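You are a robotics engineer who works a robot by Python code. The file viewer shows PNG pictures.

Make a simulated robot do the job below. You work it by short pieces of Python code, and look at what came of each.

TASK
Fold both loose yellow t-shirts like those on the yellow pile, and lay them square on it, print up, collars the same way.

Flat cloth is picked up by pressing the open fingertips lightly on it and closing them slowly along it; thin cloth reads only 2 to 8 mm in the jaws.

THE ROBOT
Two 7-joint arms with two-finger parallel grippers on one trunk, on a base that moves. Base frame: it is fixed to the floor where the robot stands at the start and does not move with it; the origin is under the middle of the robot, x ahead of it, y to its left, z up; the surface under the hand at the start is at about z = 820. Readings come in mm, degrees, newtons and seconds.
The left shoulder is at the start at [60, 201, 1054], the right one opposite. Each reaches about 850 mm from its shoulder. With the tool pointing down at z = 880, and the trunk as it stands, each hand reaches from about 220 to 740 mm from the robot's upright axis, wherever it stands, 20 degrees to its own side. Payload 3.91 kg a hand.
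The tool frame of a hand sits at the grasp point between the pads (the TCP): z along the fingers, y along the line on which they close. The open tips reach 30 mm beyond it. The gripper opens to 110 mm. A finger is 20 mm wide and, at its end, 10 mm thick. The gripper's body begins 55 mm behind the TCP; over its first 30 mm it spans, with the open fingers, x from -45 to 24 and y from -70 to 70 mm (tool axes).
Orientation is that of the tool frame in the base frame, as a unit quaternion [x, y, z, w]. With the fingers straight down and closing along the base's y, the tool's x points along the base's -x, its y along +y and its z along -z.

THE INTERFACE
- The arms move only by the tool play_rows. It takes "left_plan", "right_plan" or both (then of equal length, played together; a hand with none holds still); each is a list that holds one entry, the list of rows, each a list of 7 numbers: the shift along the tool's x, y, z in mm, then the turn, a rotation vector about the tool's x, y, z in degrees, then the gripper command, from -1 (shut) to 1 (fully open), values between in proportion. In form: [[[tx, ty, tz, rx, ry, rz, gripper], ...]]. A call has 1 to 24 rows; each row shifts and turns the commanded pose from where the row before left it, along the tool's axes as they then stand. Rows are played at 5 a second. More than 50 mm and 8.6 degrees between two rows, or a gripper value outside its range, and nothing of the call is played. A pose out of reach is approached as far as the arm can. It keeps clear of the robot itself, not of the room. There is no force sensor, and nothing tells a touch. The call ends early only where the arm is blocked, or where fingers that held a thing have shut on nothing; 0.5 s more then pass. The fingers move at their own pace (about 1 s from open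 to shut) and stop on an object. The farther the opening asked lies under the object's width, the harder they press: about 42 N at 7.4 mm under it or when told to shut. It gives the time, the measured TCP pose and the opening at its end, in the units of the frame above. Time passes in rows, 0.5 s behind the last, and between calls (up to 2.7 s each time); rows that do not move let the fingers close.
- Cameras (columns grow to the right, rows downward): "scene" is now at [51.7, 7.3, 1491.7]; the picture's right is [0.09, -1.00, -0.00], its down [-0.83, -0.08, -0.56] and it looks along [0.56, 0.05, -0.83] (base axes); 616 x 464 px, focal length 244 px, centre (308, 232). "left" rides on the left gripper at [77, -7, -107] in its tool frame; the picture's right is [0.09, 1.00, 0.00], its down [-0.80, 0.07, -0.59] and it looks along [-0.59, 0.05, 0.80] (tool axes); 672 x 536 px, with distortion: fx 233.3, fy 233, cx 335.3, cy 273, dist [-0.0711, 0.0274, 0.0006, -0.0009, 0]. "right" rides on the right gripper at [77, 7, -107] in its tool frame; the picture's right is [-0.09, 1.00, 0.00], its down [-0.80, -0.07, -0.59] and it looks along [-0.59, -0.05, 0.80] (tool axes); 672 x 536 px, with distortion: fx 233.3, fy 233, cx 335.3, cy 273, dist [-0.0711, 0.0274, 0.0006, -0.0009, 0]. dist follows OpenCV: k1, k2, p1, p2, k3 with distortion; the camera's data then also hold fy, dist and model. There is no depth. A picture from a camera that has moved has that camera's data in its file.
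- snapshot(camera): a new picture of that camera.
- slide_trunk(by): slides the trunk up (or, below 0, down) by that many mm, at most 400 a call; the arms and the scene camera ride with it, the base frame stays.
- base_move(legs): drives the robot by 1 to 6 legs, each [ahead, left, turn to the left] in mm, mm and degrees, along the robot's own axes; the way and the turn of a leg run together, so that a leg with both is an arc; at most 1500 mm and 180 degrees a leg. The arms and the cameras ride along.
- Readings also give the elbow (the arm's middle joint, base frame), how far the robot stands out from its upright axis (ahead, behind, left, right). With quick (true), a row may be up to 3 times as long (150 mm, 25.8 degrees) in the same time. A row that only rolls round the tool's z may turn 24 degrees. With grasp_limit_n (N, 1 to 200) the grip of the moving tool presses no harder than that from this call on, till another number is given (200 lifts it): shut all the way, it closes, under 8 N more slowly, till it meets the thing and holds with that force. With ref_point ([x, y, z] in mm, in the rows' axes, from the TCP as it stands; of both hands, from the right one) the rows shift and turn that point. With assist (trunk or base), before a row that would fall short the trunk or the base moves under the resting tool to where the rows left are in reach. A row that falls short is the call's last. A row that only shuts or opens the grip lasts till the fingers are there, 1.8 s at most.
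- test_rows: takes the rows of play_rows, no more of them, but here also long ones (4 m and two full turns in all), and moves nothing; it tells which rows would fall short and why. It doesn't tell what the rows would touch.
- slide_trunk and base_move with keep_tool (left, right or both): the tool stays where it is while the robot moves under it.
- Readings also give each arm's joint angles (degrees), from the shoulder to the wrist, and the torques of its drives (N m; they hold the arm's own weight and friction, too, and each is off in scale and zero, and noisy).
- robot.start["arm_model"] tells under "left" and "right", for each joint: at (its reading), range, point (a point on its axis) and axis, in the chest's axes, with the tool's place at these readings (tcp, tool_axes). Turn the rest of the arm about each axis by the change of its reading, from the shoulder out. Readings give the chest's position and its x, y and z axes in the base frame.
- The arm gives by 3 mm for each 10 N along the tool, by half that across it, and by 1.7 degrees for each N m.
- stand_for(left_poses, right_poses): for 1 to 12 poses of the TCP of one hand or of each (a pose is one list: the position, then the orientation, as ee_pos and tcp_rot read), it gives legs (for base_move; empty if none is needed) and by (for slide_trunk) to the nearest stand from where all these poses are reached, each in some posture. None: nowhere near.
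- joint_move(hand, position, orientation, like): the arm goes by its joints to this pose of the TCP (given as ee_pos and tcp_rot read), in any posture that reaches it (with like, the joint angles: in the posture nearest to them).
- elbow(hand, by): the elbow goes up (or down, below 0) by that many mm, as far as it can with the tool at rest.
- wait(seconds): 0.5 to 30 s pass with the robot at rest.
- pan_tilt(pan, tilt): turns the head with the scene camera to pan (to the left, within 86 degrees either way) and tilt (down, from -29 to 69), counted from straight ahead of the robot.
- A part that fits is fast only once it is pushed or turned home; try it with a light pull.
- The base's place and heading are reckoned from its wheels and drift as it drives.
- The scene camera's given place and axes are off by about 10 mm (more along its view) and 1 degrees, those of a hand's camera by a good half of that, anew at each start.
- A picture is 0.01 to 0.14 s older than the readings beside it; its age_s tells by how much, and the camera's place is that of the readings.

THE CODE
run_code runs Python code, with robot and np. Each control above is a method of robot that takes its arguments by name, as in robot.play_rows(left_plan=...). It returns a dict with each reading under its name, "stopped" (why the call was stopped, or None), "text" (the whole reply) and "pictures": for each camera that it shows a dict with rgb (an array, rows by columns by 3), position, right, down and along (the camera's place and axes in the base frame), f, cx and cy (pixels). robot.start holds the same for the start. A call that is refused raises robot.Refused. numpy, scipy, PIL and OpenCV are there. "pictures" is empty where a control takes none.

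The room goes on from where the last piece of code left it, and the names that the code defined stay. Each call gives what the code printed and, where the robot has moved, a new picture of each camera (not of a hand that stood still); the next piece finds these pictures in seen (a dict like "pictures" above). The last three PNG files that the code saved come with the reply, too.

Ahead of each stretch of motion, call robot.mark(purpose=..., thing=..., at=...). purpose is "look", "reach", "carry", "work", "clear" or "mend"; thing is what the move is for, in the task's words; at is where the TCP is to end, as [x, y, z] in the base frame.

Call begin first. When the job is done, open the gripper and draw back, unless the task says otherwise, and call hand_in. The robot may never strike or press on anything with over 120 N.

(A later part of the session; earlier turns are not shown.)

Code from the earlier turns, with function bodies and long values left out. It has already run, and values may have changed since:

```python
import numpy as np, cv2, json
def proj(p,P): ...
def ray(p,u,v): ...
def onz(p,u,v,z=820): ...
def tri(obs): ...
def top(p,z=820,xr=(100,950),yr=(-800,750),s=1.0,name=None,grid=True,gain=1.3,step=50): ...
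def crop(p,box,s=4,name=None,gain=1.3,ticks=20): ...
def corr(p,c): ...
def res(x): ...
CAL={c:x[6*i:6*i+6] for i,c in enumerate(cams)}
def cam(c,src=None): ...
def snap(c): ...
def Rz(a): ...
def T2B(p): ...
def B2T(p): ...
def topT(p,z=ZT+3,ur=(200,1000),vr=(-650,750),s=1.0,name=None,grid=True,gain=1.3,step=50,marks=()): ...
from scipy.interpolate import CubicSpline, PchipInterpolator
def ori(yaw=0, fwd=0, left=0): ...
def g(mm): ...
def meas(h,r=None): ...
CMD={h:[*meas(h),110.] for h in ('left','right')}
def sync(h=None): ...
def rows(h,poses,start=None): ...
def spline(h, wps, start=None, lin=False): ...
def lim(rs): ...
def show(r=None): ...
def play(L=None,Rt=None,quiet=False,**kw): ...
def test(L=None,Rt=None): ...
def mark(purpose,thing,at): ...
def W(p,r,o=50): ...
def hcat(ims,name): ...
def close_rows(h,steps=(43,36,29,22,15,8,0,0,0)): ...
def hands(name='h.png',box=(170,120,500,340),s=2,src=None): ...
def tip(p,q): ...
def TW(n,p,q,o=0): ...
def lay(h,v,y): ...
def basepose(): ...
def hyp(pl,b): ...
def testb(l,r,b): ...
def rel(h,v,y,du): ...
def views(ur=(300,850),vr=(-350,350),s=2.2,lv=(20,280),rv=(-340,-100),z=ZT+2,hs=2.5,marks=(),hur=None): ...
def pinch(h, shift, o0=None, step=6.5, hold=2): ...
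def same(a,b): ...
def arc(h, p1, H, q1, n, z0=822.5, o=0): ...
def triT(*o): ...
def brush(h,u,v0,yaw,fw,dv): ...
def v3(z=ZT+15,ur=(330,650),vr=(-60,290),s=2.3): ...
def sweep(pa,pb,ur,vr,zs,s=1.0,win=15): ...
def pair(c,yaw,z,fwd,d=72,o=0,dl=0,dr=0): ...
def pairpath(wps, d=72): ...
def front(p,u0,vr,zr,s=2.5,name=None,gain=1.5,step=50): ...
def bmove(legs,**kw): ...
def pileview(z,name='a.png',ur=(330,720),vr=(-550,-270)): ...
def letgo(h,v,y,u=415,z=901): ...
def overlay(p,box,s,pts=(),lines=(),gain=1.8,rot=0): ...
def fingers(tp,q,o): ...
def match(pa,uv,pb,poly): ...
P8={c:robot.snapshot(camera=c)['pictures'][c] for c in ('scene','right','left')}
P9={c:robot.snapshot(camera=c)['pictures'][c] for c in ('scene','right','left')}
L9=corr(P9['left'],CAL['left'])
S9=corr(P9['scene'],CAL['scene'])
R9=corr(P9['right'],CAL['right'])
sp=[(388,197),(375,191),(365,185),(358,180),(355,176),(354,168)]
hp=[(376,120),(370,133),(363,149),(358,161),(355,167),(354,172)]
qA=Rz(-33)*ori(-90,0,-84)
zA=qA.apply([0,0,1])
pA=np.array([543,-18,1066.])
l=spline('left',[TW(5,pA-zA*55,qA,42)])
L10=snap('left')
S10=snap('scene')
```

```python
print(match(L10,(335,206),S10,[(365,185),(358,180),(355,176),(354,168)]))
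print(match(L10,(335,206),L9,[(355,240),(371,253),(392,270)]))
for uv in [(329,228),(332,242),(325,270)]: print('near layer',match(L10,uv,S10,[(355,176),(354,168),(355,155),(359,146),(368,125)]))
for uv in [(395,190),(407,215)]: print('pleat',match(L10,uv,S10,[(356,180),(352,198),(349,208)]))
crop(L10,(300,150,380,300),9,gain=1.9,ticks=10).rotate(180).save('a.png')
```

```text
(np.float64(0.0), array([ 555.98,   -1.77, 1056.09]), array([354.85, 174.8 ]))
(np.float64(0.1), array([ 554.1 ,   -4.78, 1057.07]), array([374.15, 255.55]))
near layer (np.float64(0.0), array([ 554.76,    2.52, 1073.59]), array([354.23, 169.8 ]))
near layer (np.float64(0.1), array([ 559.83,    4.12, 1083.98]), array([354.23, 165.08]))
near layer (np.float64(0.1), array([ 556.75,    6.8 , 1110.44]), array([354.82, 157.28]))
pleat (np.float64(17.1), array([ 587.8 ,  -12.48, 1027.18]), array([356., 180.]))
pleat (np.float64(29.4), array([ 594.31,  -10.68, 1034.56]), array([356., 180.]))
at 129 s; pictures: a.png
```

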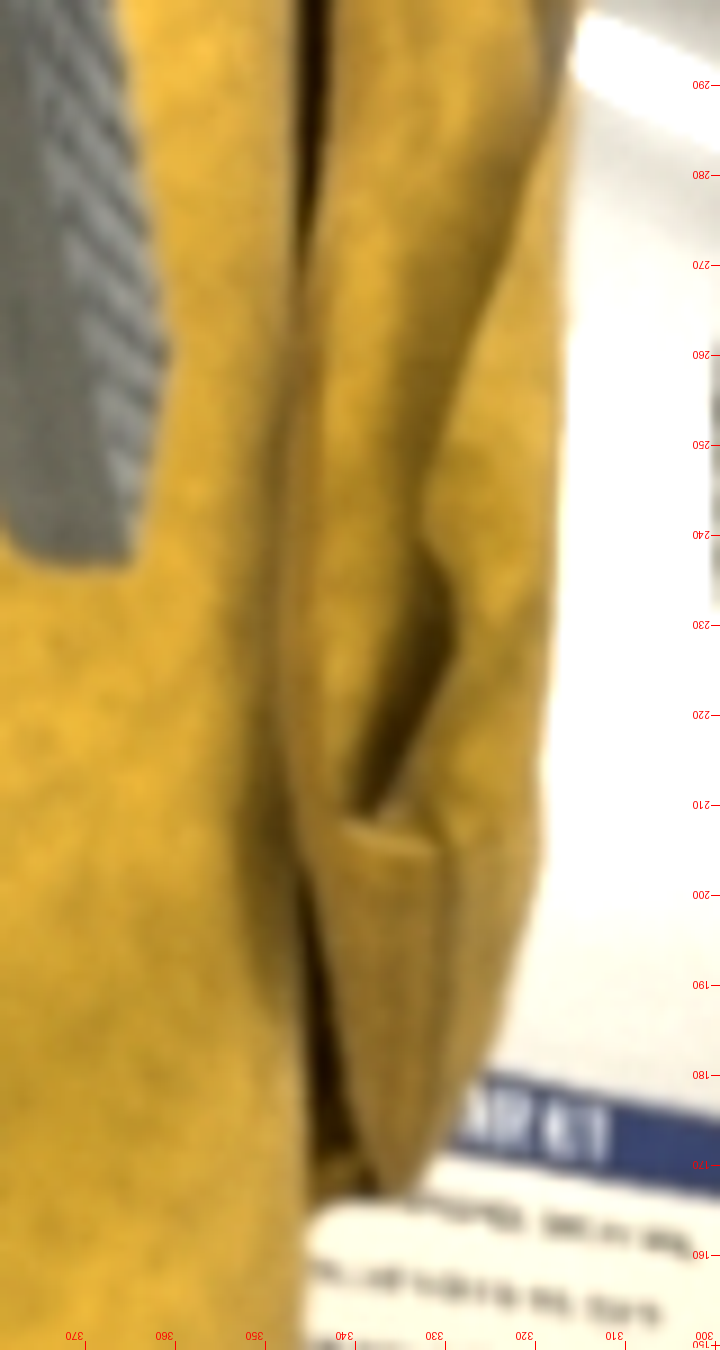

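```python
pA=np.array([545,-20,1067.])
l=spline('left',[TW(2,pA-zA*22,qA,34),TW(2,pA,qA,34)])
r=play(l,None)
L10=snap('left');S10=snap('scene')
hcat([overlay(L10,(270,150,420,320),6,gain=1.7,rot=180),crop(S10,(325,130,415,235),8,gain=1.9,ticks=10)],'a.png')
```

```text
left pos [ 561.9    4.9 1070.2] err [ 0.6 -0.1  0.1] rot err 0.2 open 33.9 J [2.4, 68.7, 30.4, 49.0, 33.3, 93.8, -103.9] T [-8.84, -20.9, 6.08, -2.7, 1.13, 0.48, 0.05] elb [ 401.  317. 1165.]
right pos [ 546.4  -73.8 1372.3] err [ 0.  -0.1  0.1] rot err 0.0 open 3.6 J [-45.4, 6.6, -16.2, 71.7, -28.7, 57.3, -76.5] T [-3.67, -3.12, 2.74, -10.04, -0.44, -0.81, -0.13] elb [ 114. -229. 1379.]
t 130.4 stopped None chest [  28.9   61.2 1053.7] [37.7, 55.0, -10.6]
wall s 15.1
at 131 s; pictures: scene, left, a.png
```

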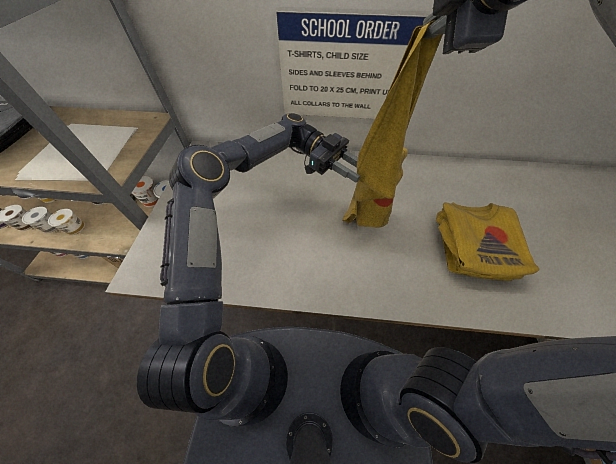

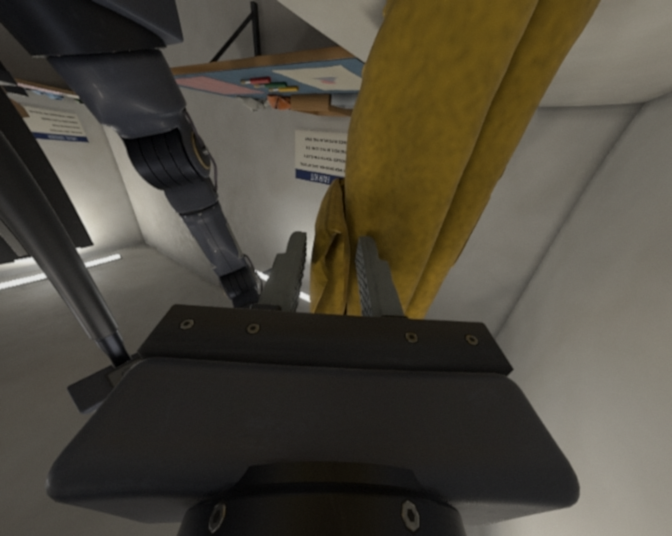

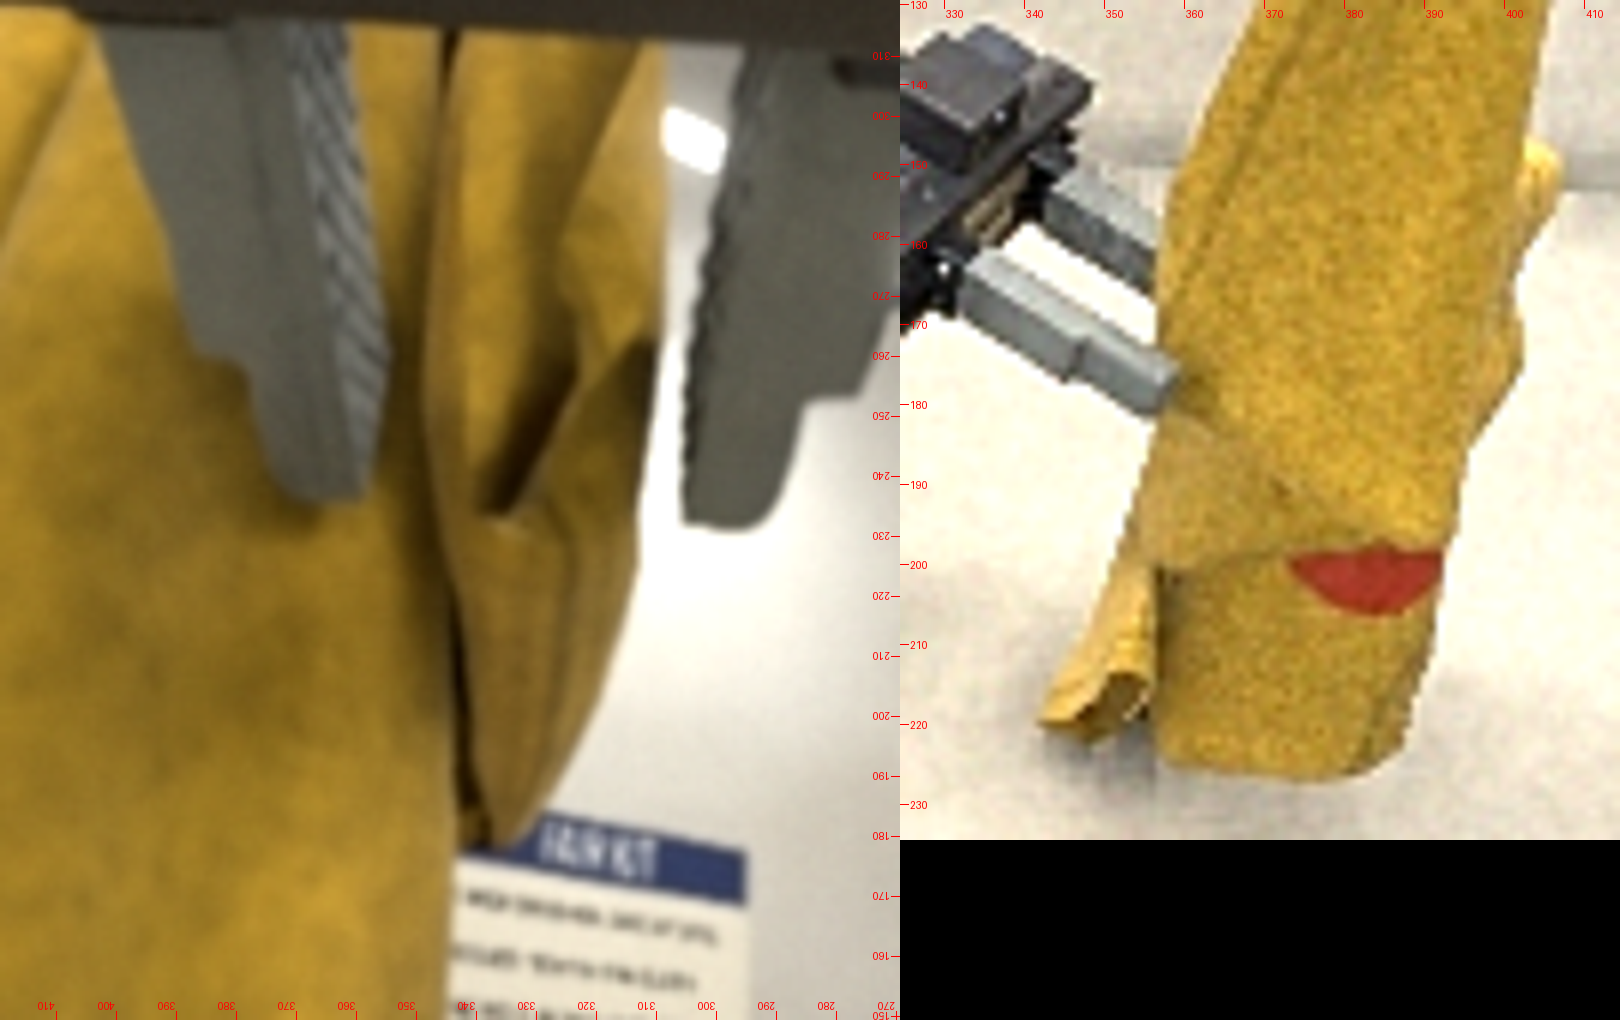

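```python
yA=qA.apply([0,1,0]);print(yA)
pA2=pA-yA*6+zA*15+[0,0,-2]
l=spline('left',[TW(1,pA-yA*5+zA*3+[0,0,-2],qA,29),TW(2,pA2,qA,29)],lin=True)
r=play(l,None)
L10=snap('left');S10=snap('scene')
hcat([overlay(L10,(270,150,420,320),6,gain=1.7,rot=180),crop(S10,(325,130,415,235),8,gain=1.9,ticks=10)],'a.png')
```

```text
[ 0.84 -0.54 -0.  ]
left pos [ 549.1   -3.9 1066.6] err [1.  0.3 0. ] rot err 0.2 open 29.1 J [2.6, 67.5, 30.6, 53.6, 33.5, 90.8, -105.4] T [-7.83, -19.75, 6.0, -2.95, 1.19, 0.42, 0.02] elb [ 398.  321. 1171.]
right pos [ 546.4  -73.8 1372.3] err [ 0.  -0.1  0.1] rot err 0.0 open 3.6 J [-45.4, 6.6, -16.2, 71.7, -28.6, 57.3, -76.5] T [-3.71, -2.96, 2.85, -10.15, -0.44, -0.82, -0.12] elb [ 114. -229. 1379.]
t 132.6 stopped None chest [  28.8   61.2 1053.7] [37.7, 55.0, -10.6]
wall s 17.4
at 133 s; pictures: scene, left, a.png
```

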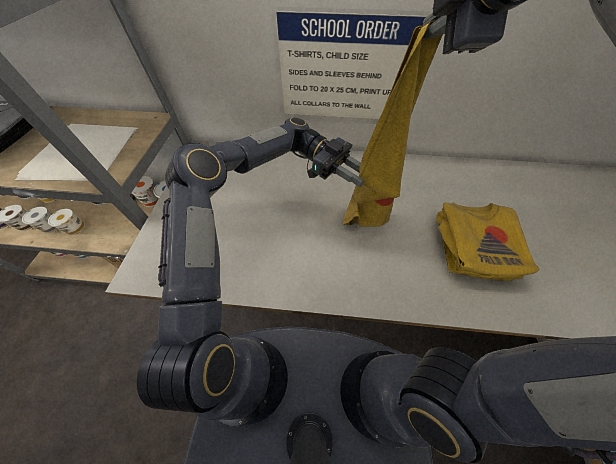

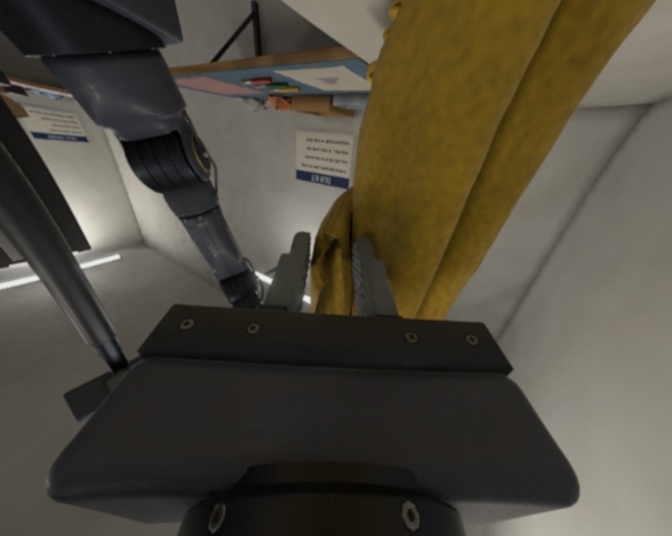

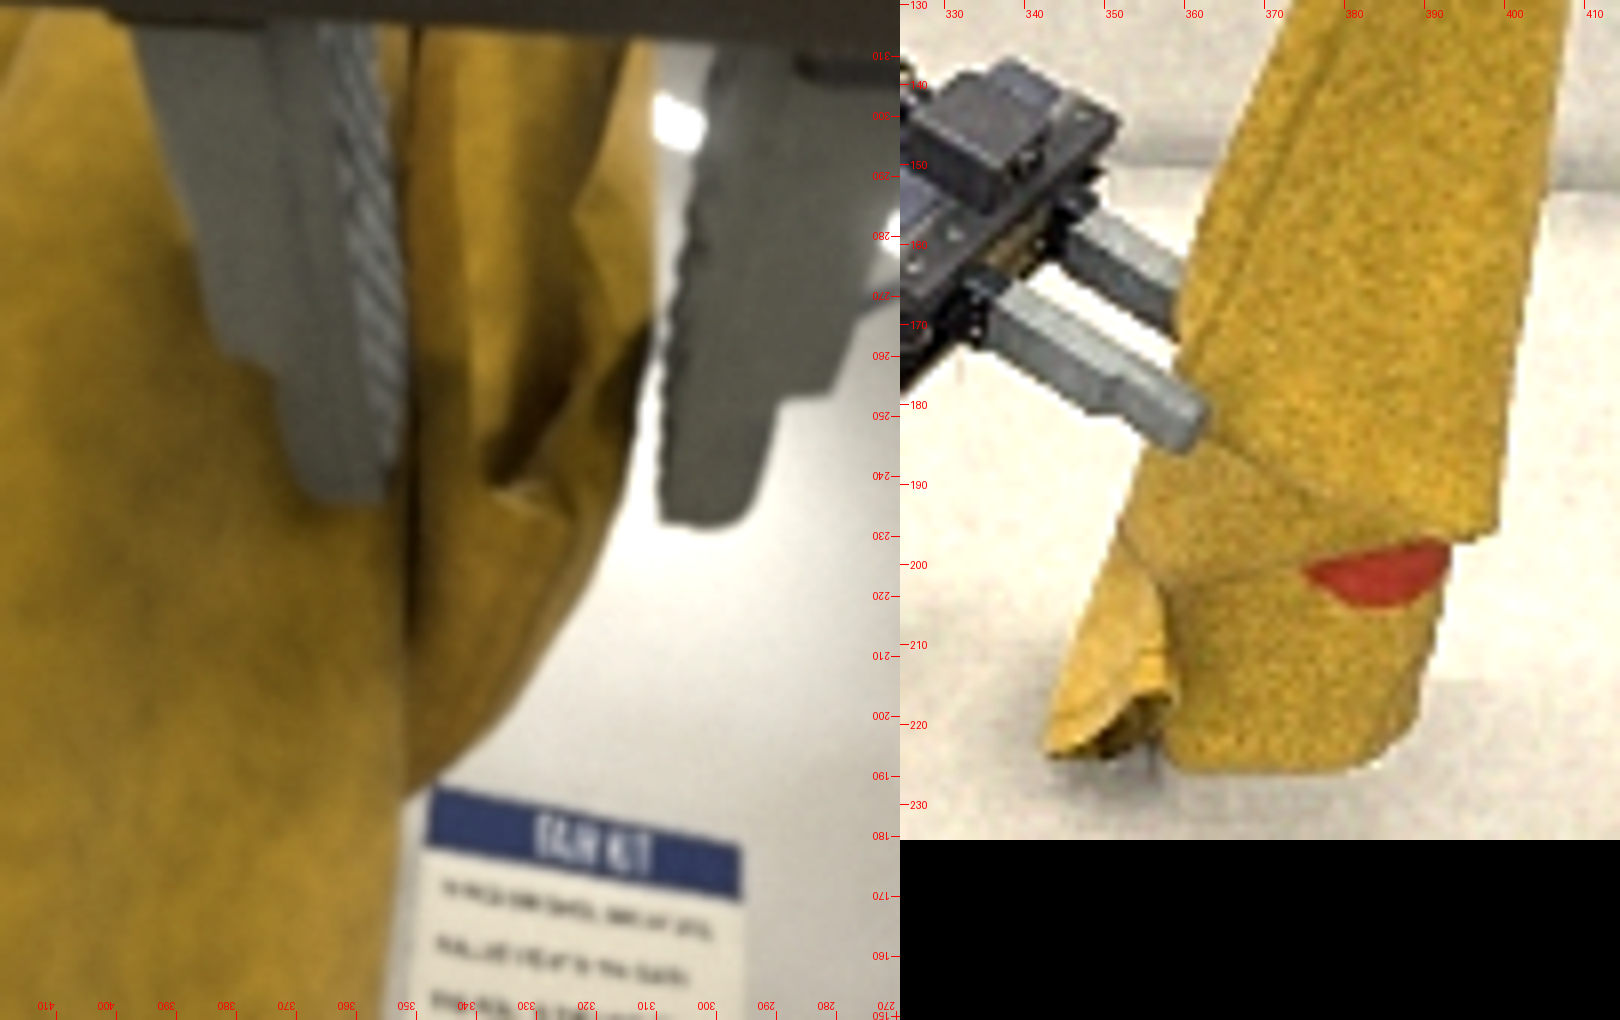

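```python
l=spline('left',[TW(1,pA2-yA*2,qA,21),TW(1,pA2-yA*3+zA*2,qA,14),TW(1,pA2-yA*3+zA*4,qA,14),TW(1,pA2-yA*3+zA*5,qA,0),TW(2,pA2-yA*3+zA*5,qA,0)],lin=True)
r=play(l,None)
L10=snap('left');S10=snap('scene')
hcat([overlay(L10,(270,150,420,320),6,gain=1.7,rot=180),crop(S10,(325,130,415,235),8,gain=1.9,ticks=10)],'a.png')
```

```text
left pos [ 543.5   -7.  1065.8] err [ 0.6 -0.3 -0.2] rot err 0.2 open 3.6 J [2.7, 66.9, 30.8, 55.6, 33.6, 89.5, -105.7] T [-8.3, -19.74, 6.06, -2.46, 1.13, 0.48, 0.08] elb [ 397.  322. 1174.]
right pos [ 546.4  -73.8 1372.3] err [ 0.  -0.1  0.1] rot err 0.0 open 3.6 J [-45.4, 6.6, -16.2, 71.7, -28.6, 57.3, -76.5] T [-3.93, -3.17, 2.69, -10.0, -0.48, -0.79, -0.1] elb [ 114. -229. 1379.]
t 135.5 stopped None chest [  28.9   61.2 1053.7] [37.7, 55.0, -10.6]
wall s 26.6
at 136 s; pictures: scene, left, a.png
```

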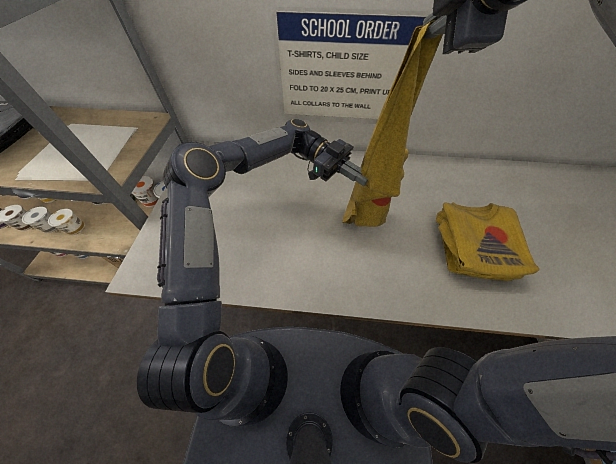

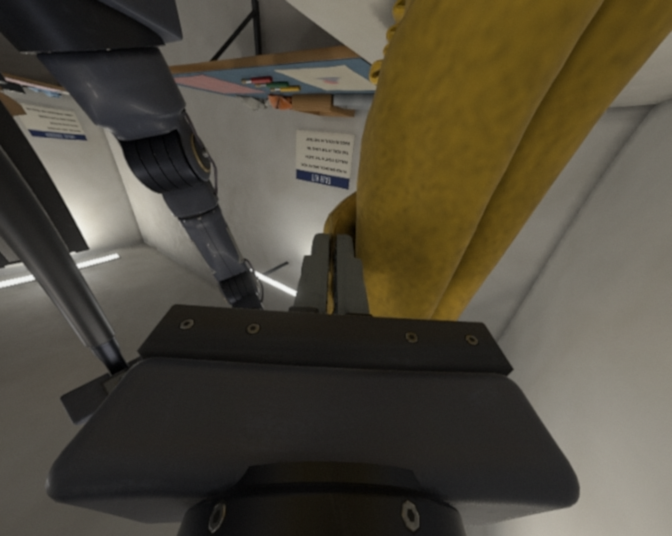

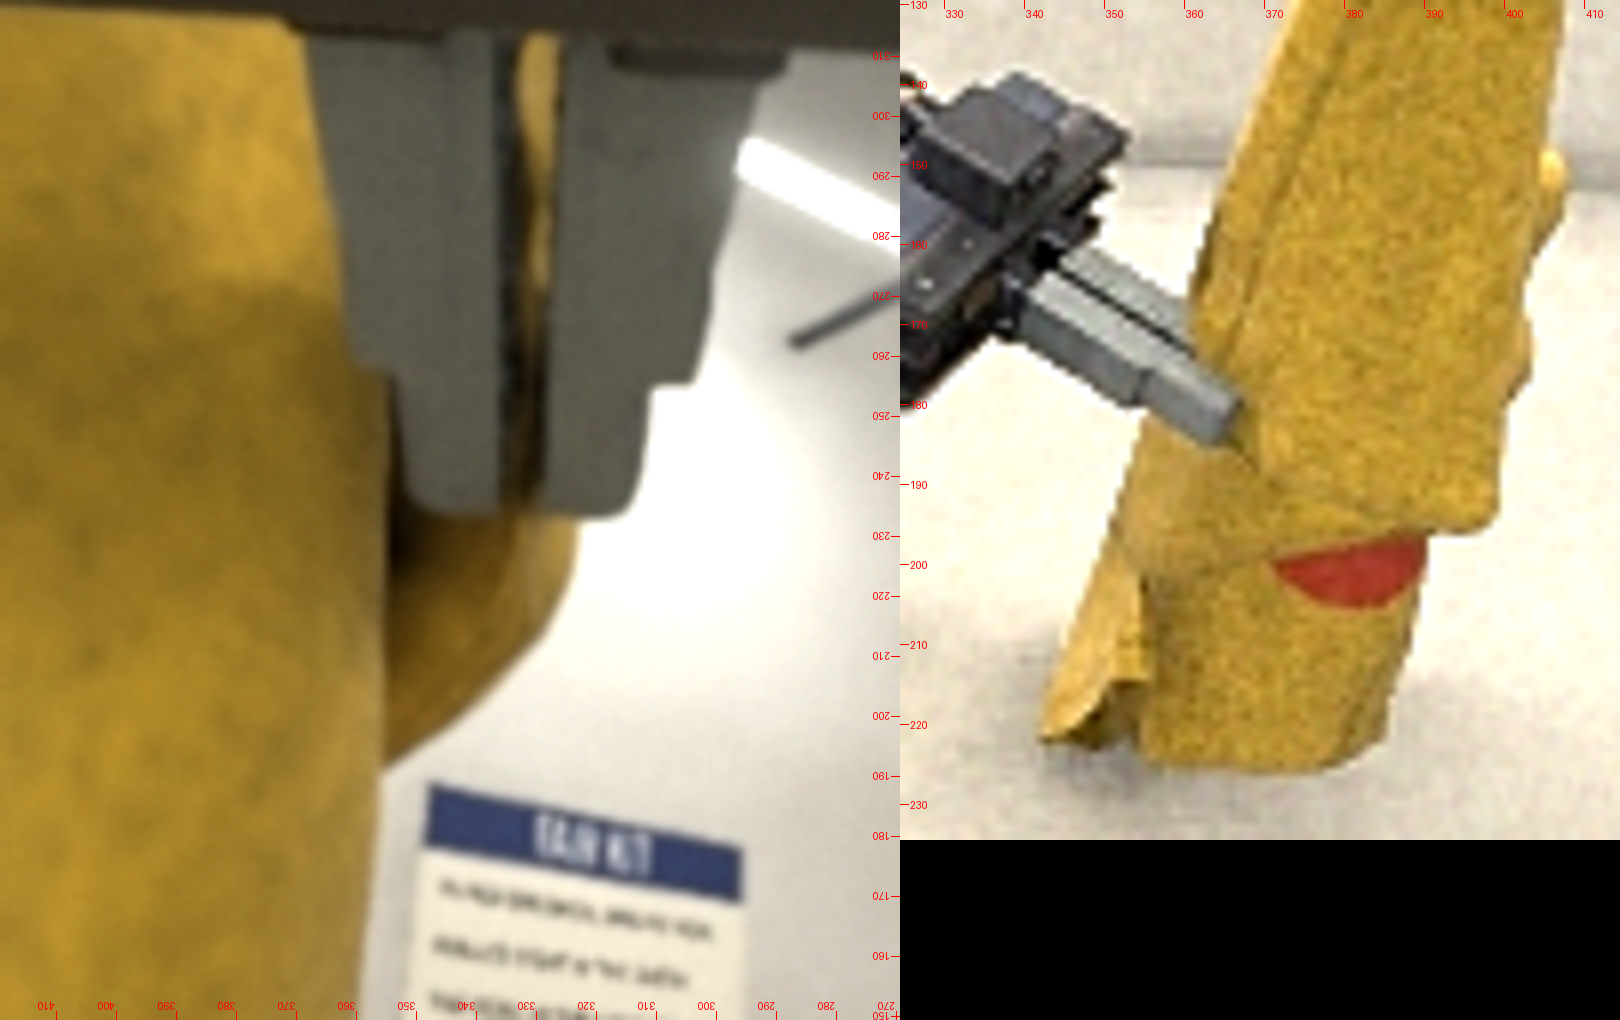

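```python
def hem(cu,cv,z,a,d,ql,qr):
    e=Rz(a).apply([0,d,0]);c=np.array([cu,cv,z],float)
    return (tip(c+e,ql),ql,0),(tip(c-e,qr),qr,0)
H1=hem(560,105,1350,-22,152,ori(-112,48,0),ori(68,45,20))
for cu in (530,545):
  H2=hem(cu,330,1320,-90,160,ori(-180,45,25),ori(0,10,55))
  H3=hem(cu,80,1085,-90,160,ori(-180,40,10),ori(0,12,35))
  for fw,le in ((45,0),(52,0),(52,12)):
    H4=hem(cu,-185,838,-90,160,ori(-180,fw,le),ori(0,12,25))
    Hs=[H1,H2,H3,H4];mid=[W(tip([570,150,1180],ori(-115,20,-45)),ori(-115,20,-45),0)]
    print(cu,fw,le,test(mid+[h[0] for h in Hs],[tuple(CMD['right'])]+[h[1] for h in Hs])[:600])
```

```text
530 45 0 right hand would fall short: row 3, 4 (row 3: the arm would meet the other arm; short by 71.0 mm and 18.0 degrees; another posture of the arm reaches the last pose; with assist the robot looks for a place from which the rows are in reach)
530 52 0 right hand would fall short: row 3, 4 (row 3: the arm would meet the other arm; short by 71.0 mm and 18.0 degrees; another posture of the arm reaches the last pose; with assist the robot looks for a place from which the rows are in reach)
530 52 12 right hand would fall short: row 3, 4 (row 3: the arm would meet the other arm; short by 71.0 mm and 18.0 degrees; another posture of the arm reaches the last pose; with assist the robot looks for a place from which the rows are in reach)
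545 45 0 left hand would fall short: row 3, 4 (row 3: the arm would meet the other arm; short by 8.0 mm and 5.0 degrees; another posture of the arm reaches the last pose; with assist the robot looks for a place from which the rows are in reach)
right hand would fall short: row 3 (row 3: the arm would meet the other arm; short by 59.0 mm and 15.0 degrees; another posture of the arm reaches the last pose; with assist the robot looks for a place from which the rows are in reach)
545 52 0 left hand would fall short: row 3, 4 (row 3: the arm would meet the other arm; short by 8.0 mm and 5.0 degrees; another posture of the arm reaches the last pose; with assist the robot looks for a place from which the rows are in reach)
right hand would fall short: row 3 (row 3: the arm would meet the other arm; short by 59.0 mm and 15.0 degrees; another posture of the arm reaches the last pose; with assist the robot looks for a place from which the rows are in reach)
545 52 12 left hand would fall short: row 3, 4, 5 (row 3: the arm would meet the other arm; short by 8.0 mm and 5.0 degrees; no clear posture reaches the last pose from here; it does with the base 100.0 mm ahead and 0.0 to the left; it does with the tool turned by [-15.0, -16.0, -20.0] degrees about the base axes; with assist the robot looks for a place from which the rows are in reach)
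right hand would fall short: row 3 (row 3: the arm would meet the other arm; short by 59.0 mm and 15.0 degrees; another posture of the arm reaches the last pose; with assist the robot looks for a place from which the row
at 136 s; pictures: scene
```

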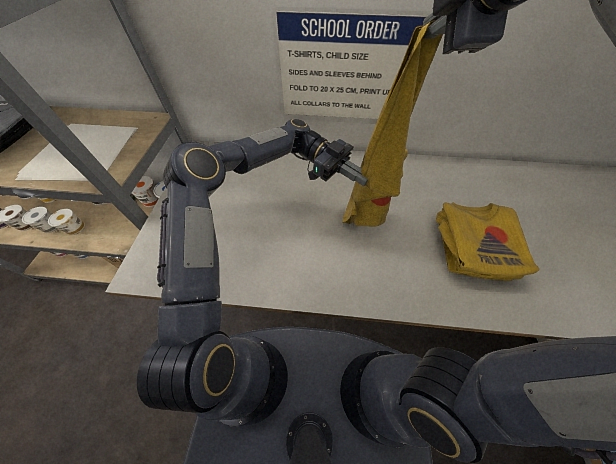

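```python
import itertools
ok=[]
for cv,a in ((330,-90),(290,-90),(330,-80),(290,-80)):
  for ql in ((45,-30),(30,-50),(60,-15),(45,0)):
    for qr in ((0,80),(15,70),(0,55)):
        cu=535-(40 if a==-80 else 0)
        H2=hem(cu,cv,1310,a,160,ori(-90+a,*ql),ori(90+a,*qr))
        t=test(mid+[H1[0],H2[0]],[tuple(CMD['right']),H1[1],H2[1]])
        import re
        print(cv,a,ql,qr,'OK' if t.startswith('every') else re.findall(r'(left|right) hand would fall short: row ([\d, ]+)\(row \d+: (.*?); short by ([\d.]+)',t))
```

```text
330 -90 (45, -30) (0, 80) OK
330 -90 (45, -30) (15, 70) OK
330 -90 (45, -30) (0, 55) OK
330 -90 (30, -50) (0, 80) [('left', '3 ', 'joint 4, 7 at its end (1 is at the shoulder)', '19.0')]
330 -90 (30, -50) (15, 70) [('left', '3 ', 'joint 4, 7 at its end (1 is at the shoulder)', '18.0')]
330 -90 (30, -50) (0, 55) [('left', '3 ', 'joint 4, 7 at its end (1 is at the shoulder)', '19.0')]
330 -90 (60, -15) (0, 80) OK
330 -90 (60, -15) (15, 70) OK
330 -90 (60, -15) (0, 55) OK
330 -90 (45, 0) (0, 80) OK
330 -90 (45, 0) (15, 70) OK
330 -90 (45, 0) (0, 55) OK
290 -90 (45, -30) (0, 80) OK
290 -90 (45, -30) (15, 70) OK
290 -90 (45, -30) (0, 55) OK
290 -90 (30, -50) (0, 80) [('left', '3 ', 'joint 4, 7 at its end (1 is at the shoulder)', '8.0')]
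290 -90 (30, -50) (15, 70) [('left', '3 ', 'joint 4, 7 at its end (1 is at the shoulder)', '8.0')]
290 -90 (30, -50) (0, 55) [('left', '3 ', 'joint 4, 7 at its end (1 is at the shoulder)', '8.0')]
290 -90 (60, -15) (0, 80) OK
290 -90 (60, -15) (15, 70) OK
290 -90 (60, -15) (0, 55) OK
290 -90 (45, 0) (0, 80) OK
290 -90 (45, 0) (15, 70) OK
290 -90 (45, 0) (0, 55) OK
330 -80 (45, -30) (0, 80) OK
330 -80 (45, -30) (15, 70) OK
330 -80 (45, -30) (0, 55) OK
330 -80 (30, -50) (0, 80) [('left', '3 ', 'joint 4 at its end (1 is at the shoulder)', '4.0')]
330 -80 (30, -50) (15, 70) [('left', '3 ', 'joint 4 at its end (1 is at the shoulder)', '4.0')]
330 -80 (30, -50) (0, 55) [('left', '3 ', 'joint 4 at its end (1 is at the shoulder)', '4.0')]
330 -80 (60, -15) (0, 80) OK
330 -80 (60, -15) (15, 70) OK
330 -80 (60, -15) (0, 55) OK
330 -80 (45, 0) (0, 80) OK
330 -80 (45, 0) (15, 70) OK
330 -80 (45, 0) (0, 55) OK
290 -80 (45, -30) (0, 80) OK
290 -80 (45, -30) (15, 70) OK
290 -80 (45, -30) (0, 55) OK
290 -80 (30, -50) (0, 80) OK
290 -80 (30, -50) (15, 70) OK
290 -80 (30, -50) (0, 55) OK
290 -80 (60, -15) (0, 80) OK
290 -80 (60, -15) (15, 70) OK
290 -80 (60, -15) (0, 55) OK
290 -80 (45, 0) (0, 80) OK
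290 -80 (45, 0) (15, 70) OK
290 -80 (45, 0) (0, 55) OK
at 136 s; pictures: scene
```

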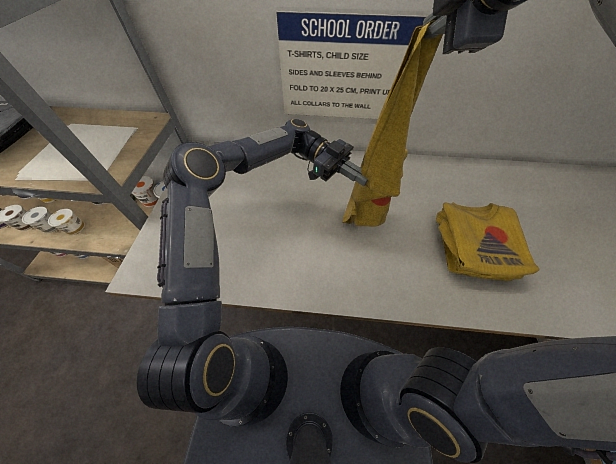

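```python
l=spline('left',[TW(6,[565,125,1150],ori(-118,18,-50)),(8,*H1[0])]);rr=spline('right',[(14,*H1[1])])
tp=lambda w:w[0]+30*w[1].apply([0,0,1])
print(lim(rows('left',l)),lim(rows('right',rr)),test(l,rr),[int(np.linalg.norm(tp(a)-tp(b))) for a,b in zip(l,rr)])
mark('work','crumpled yellow t-shirt: spread by the hem corners',l[-1][0])
r=play(l,rr)
P8={c:robot.snapshot(camera=c)['pictures'][c] for c in ('scene','right','left')}
crop(P8['scene'],(190,0,480,250),5,'a.png',gain=1.6)
hcat([crop(P8['left'],(200,130,420,330),4,gain=1.6),crop(P8['right'],(260,130,480,330),4,gain=1.6)],'b.png')
```

```text
[34.  10.4] [5.  2.9] every row is in reach [290, 285, 280, 277, 274, 271, 270, 270, 272, 275, 280, 287, 295, 304]
Traceback (most recent call last):
  File "code71", line 6, in <module>
    r=play(l,rr)
  File "code7", line 43, in play
    t0=time.time(); r=robot.play_rows(**a,**kw); ST['last']=r
                      ~~~~~~~~~~~~~~~^^^^^^^^^^
Refused: row 1 steps farther than a row can; nothing moved
at 136 s; pictures: scene
```

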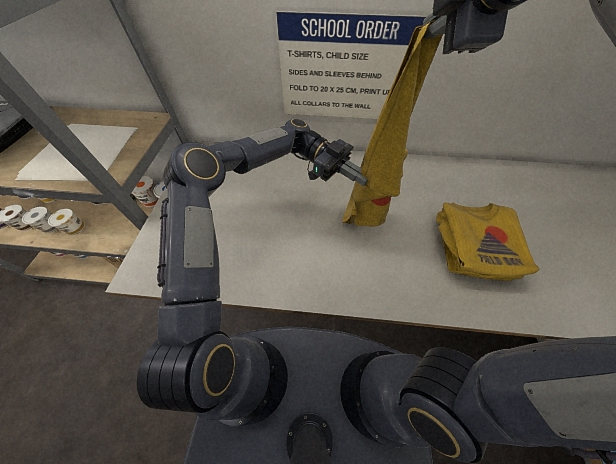

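```python
l=spline('left',[TW(8,[565,125,1150],ori(-118,18,-50)),(8,*H1[0])]);rr=spline('right',[(16,*H1[1])])
print(lim(rows('left',l)),lim(rows('right',rr)),test(l,rr))
r=play(l,rr)
P8={c:robot.snapshot(camera=c)['pictures'][c] for c in ('scene','right','left')}
crop(P8['scene'],(190,0,480,250),5,'a.png',gain=1.6)
hcat([crop(P8['left'],(200,130,420,330),4,gain=1.6),crop(P8['right'],(260,130,480,330),4,gain=1.6)],'b.png')
```

```text
[32.9  7.8] [4.4 2.5] every row is in reach
left pos [ 595.3  245.9 1370.5] err [ 0.6 -0.   0.4] rot err 0.2 open 3.6 J [-16.4, 17.2, 14.8, 55.0, -41.1, 71.8, -91.9] T [-3.74, -10.52, 3.07, -4.4, -0.34, -1.11, -0.03] elb [ 183.  347. 1367.]
right pos [ 482.4  -44.7 1369.6] err [0.1 0.4 0. ] rot err 0.1 open 3.6 J [-49.4, 1.6, -13.7, 74.6, -22.4, 65.8, -38.0] T [-2.69, -1.33, 2.71, -9.58, -0.26, -0.68, -0.13] elb [  93. -249. 1374.]
t 139.9 stopped None chest [  28.1   61.6 1053.7] [37.7, 55.0, -10.6]
wall s 43.5
at 140 s; pictures: scene, right, left, a.png, b.png
```

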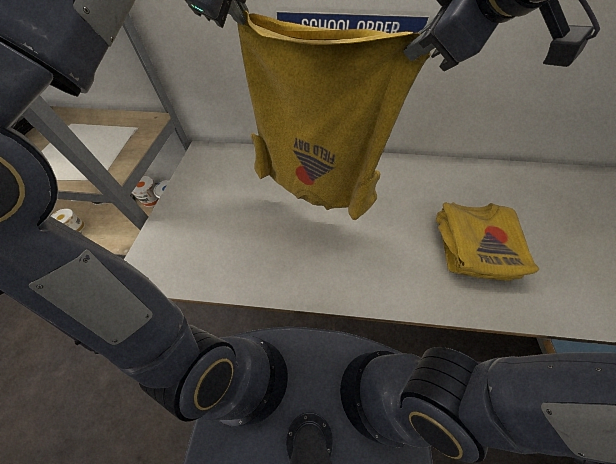

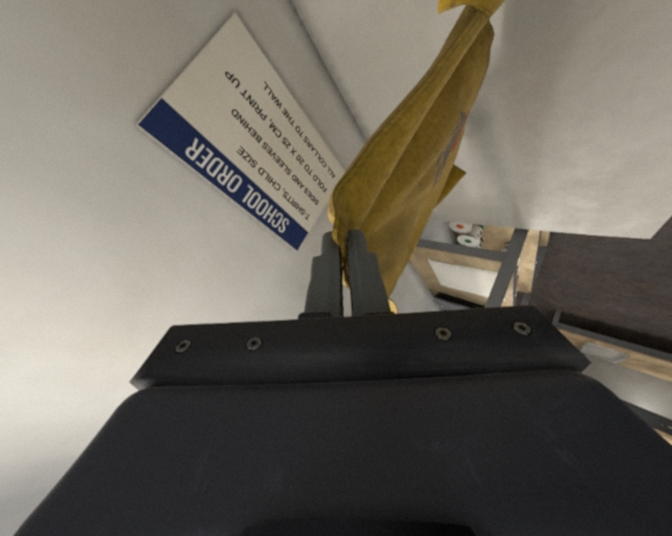

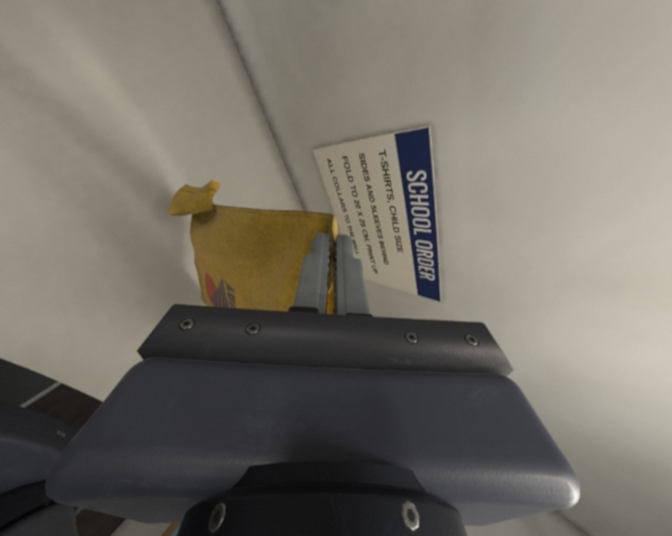

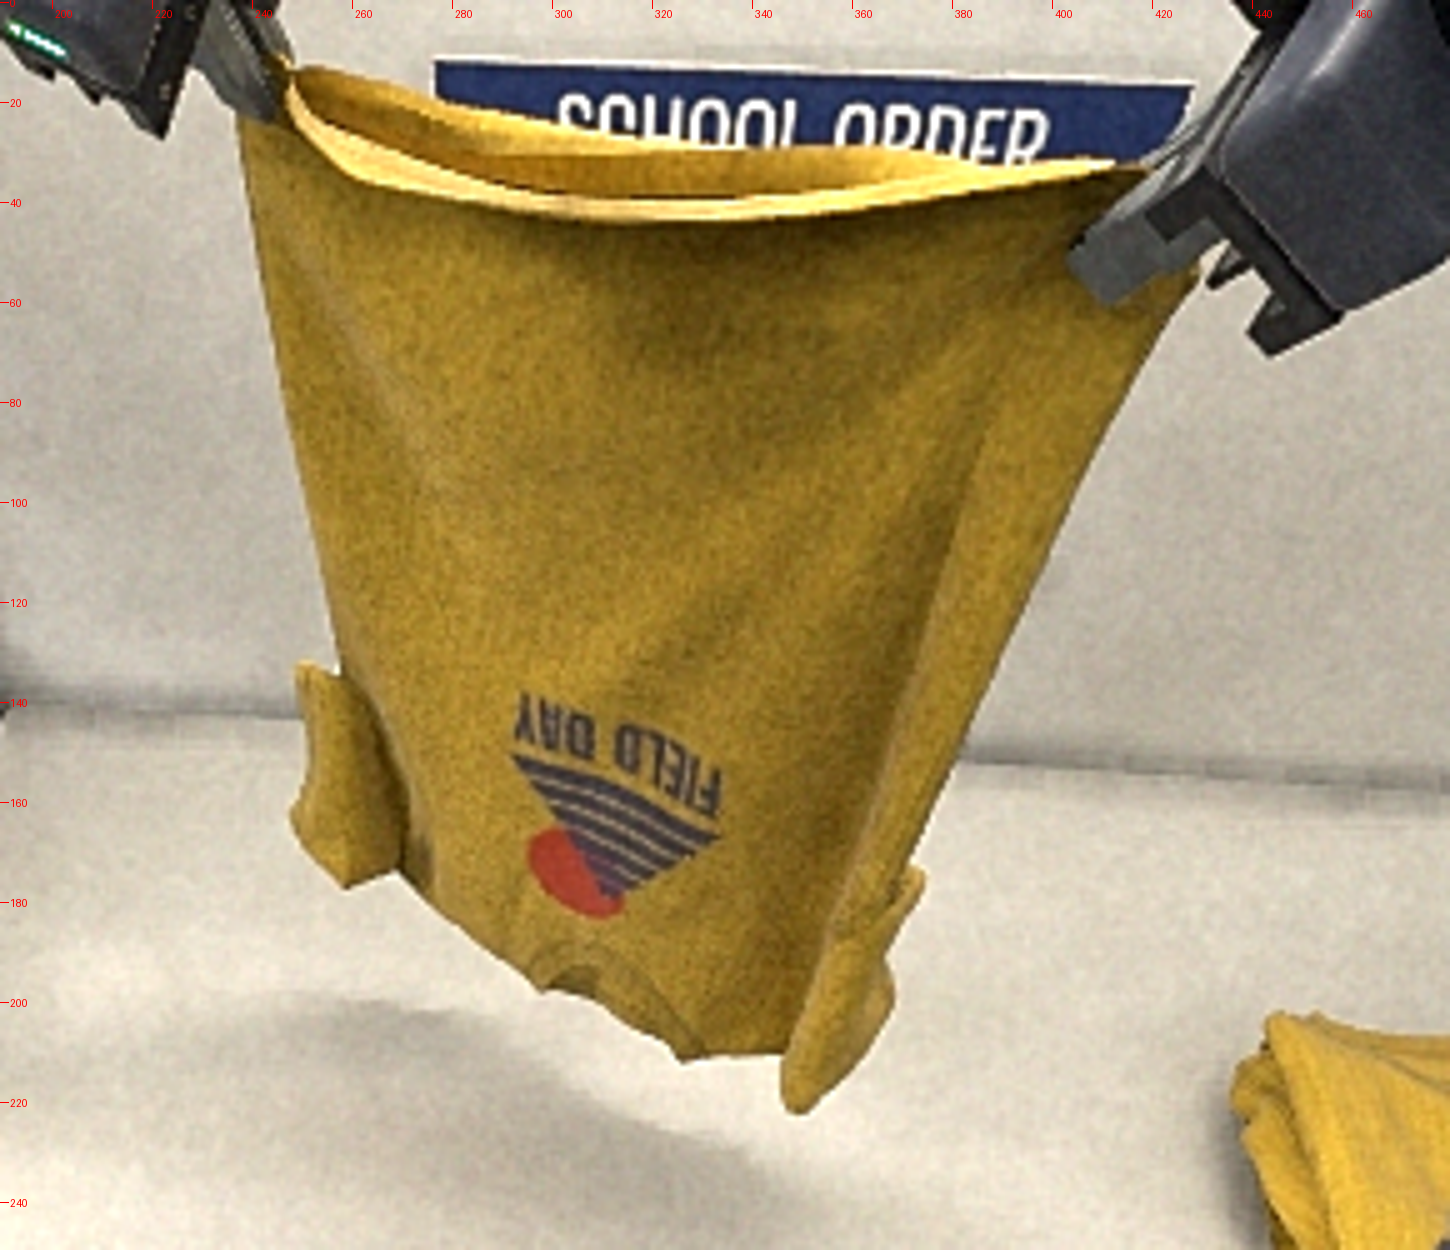

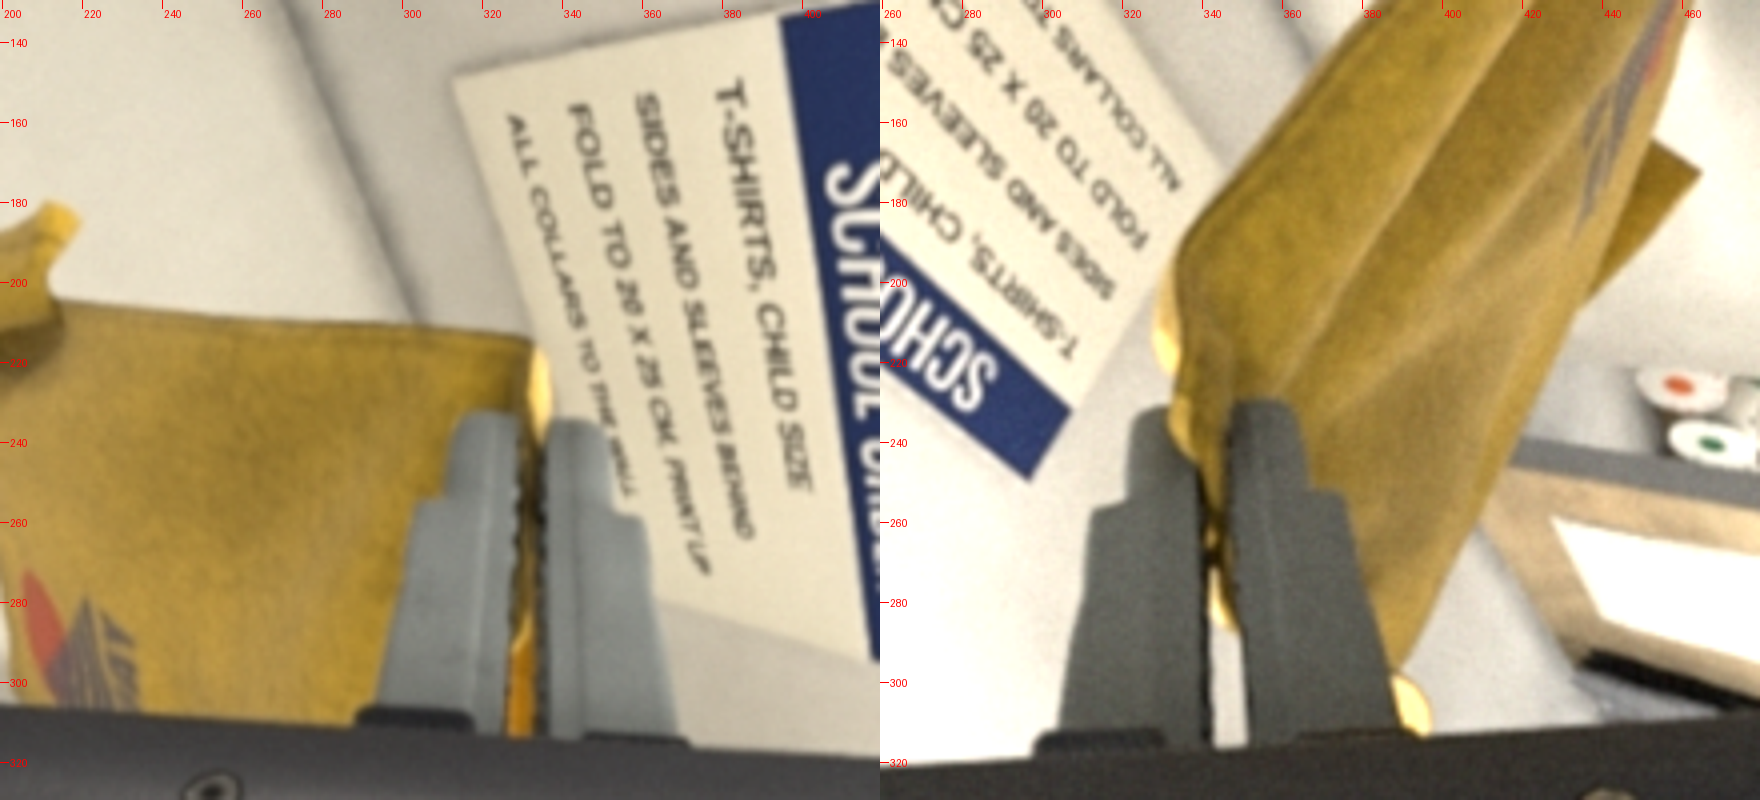

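```python
def hempath(w):
    t=np.cumsum([x[0] for x in w]);X=PchipInterpolator(t,np.array([x[1:] for x in w],float))(np.arange(1,t[-1]+1))
    o=[hem(cu,cv,z,a,d,ori(-90+a,f1,l1),ori(90+a,f2,l2)) for cu,cv,z,a,d,f1,l1,f2,l2 in X]
    return [x[0] for x in o],[x[1] for x in o]
w=[(0,560,105,1350,-22,152,48,0,45,20),(6,550,235,1345,-58,154,47,-5,28,43),(6,543,335,1325,-90,156,45,-10,10,62),
   (3,543,285,1270,-90,156,44,-8,10,56),(8,543,60,1055,-90,156,42,-3,11,38),(7,543,-140,865,-90,156,46,0,12,27),(3,543,-183,836,-90,156,47,0,12,25)]
l,rr=hempath(w)
print(len(l),lim(rows('left',l)),lim(rows('right',rr)))
print(test(l[1::2],rr[1::2]), test(l[2::3],rr[2::3]))
```

```text
33 [45.3  6.7] [44.1 10.6]
every row is in reach every row is in reach
at 143 s; pictures: scene
```

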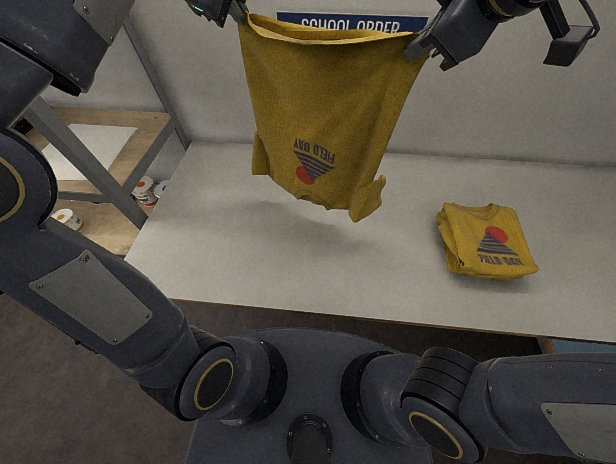

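```python
w[1]=(8,)+w[1][1:];w[2]=(8,)+w[2][1:]
l,rr=hempath(w)
print(len(l),lim(rows('left',l)),lim(rows('right',rr)))
mark('work','crumpled yellow t-shirt: lay flat, print up',l[-1][0])
r=play(l[:16],rr[:16])
if not r['stopped'] and 'short' not in r['text']:
    r=play(l[16:],rr[16:])
    topT(snap('scene'),name='a.png',ur=(200,900),vr=(-350,450),s=1.8)
```

```text
37 [45.3  5.1] [44.1  8.1]
left pos [ 678.7  339.4 1346.7] err [ 0.8 -0.3  0.9] rot err 0.1 open 3.6 J [11.9, 44.4, 93.5, 26.7, -90.1, 90.5, -172.1] T [-6.79, -17.93, 3.34, 0.71, -0.02, -1.15, -0.03] elb [ 318.  392. 1264.]
right pos [ 383.2  309.5 1339.3] err [0.4 0.9 0.6] rot err 0.3 open 3.6 J [-57.4, 27.3, -3.3, 69.1, 24.3, 45.3, 41.7] T [-4.34, -8.27, 2.15, -10.33, 0.77, -0.59, -0.05] elb [ 170. -120. 1380.]
t 147.5 stopped None chest [  28.6   62.4 1053.3] [37.7, 55.0, -10.6]
wall s 45.4
left pos [ 676.9 -184.2  856.6] err [-0.2 -1.2  0.1] rot err 0.4 open 3.6 J [-29.5, 102.8, 60.6, 28.9, -126.0, 63.5, -105.2] T [-6.99, -21.58, 3.68, -0.44, -0.54, -0.3, 0.02] elb [ 374.   85. 1042.]
right pos [ 381.1 -193.5  861.8] err [ 0.1  2.1 -0.8] rot err 0.5 open 3.6 J [11.2, 24.9, -19.9, 127.8, 44.1, 27.5, -70.5] T [-4.62, -7.26, 1.63, -2.23, 0.11, 0.17, -0.04] elb [ 226. -271. 1336.]
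t 152.7 stopped None chest [  28.6   60.1 1056.8] [37.7, 55.0, -10.6]
wall s 58.4
at 153 s; pictures: scene, right, left, a.png
```

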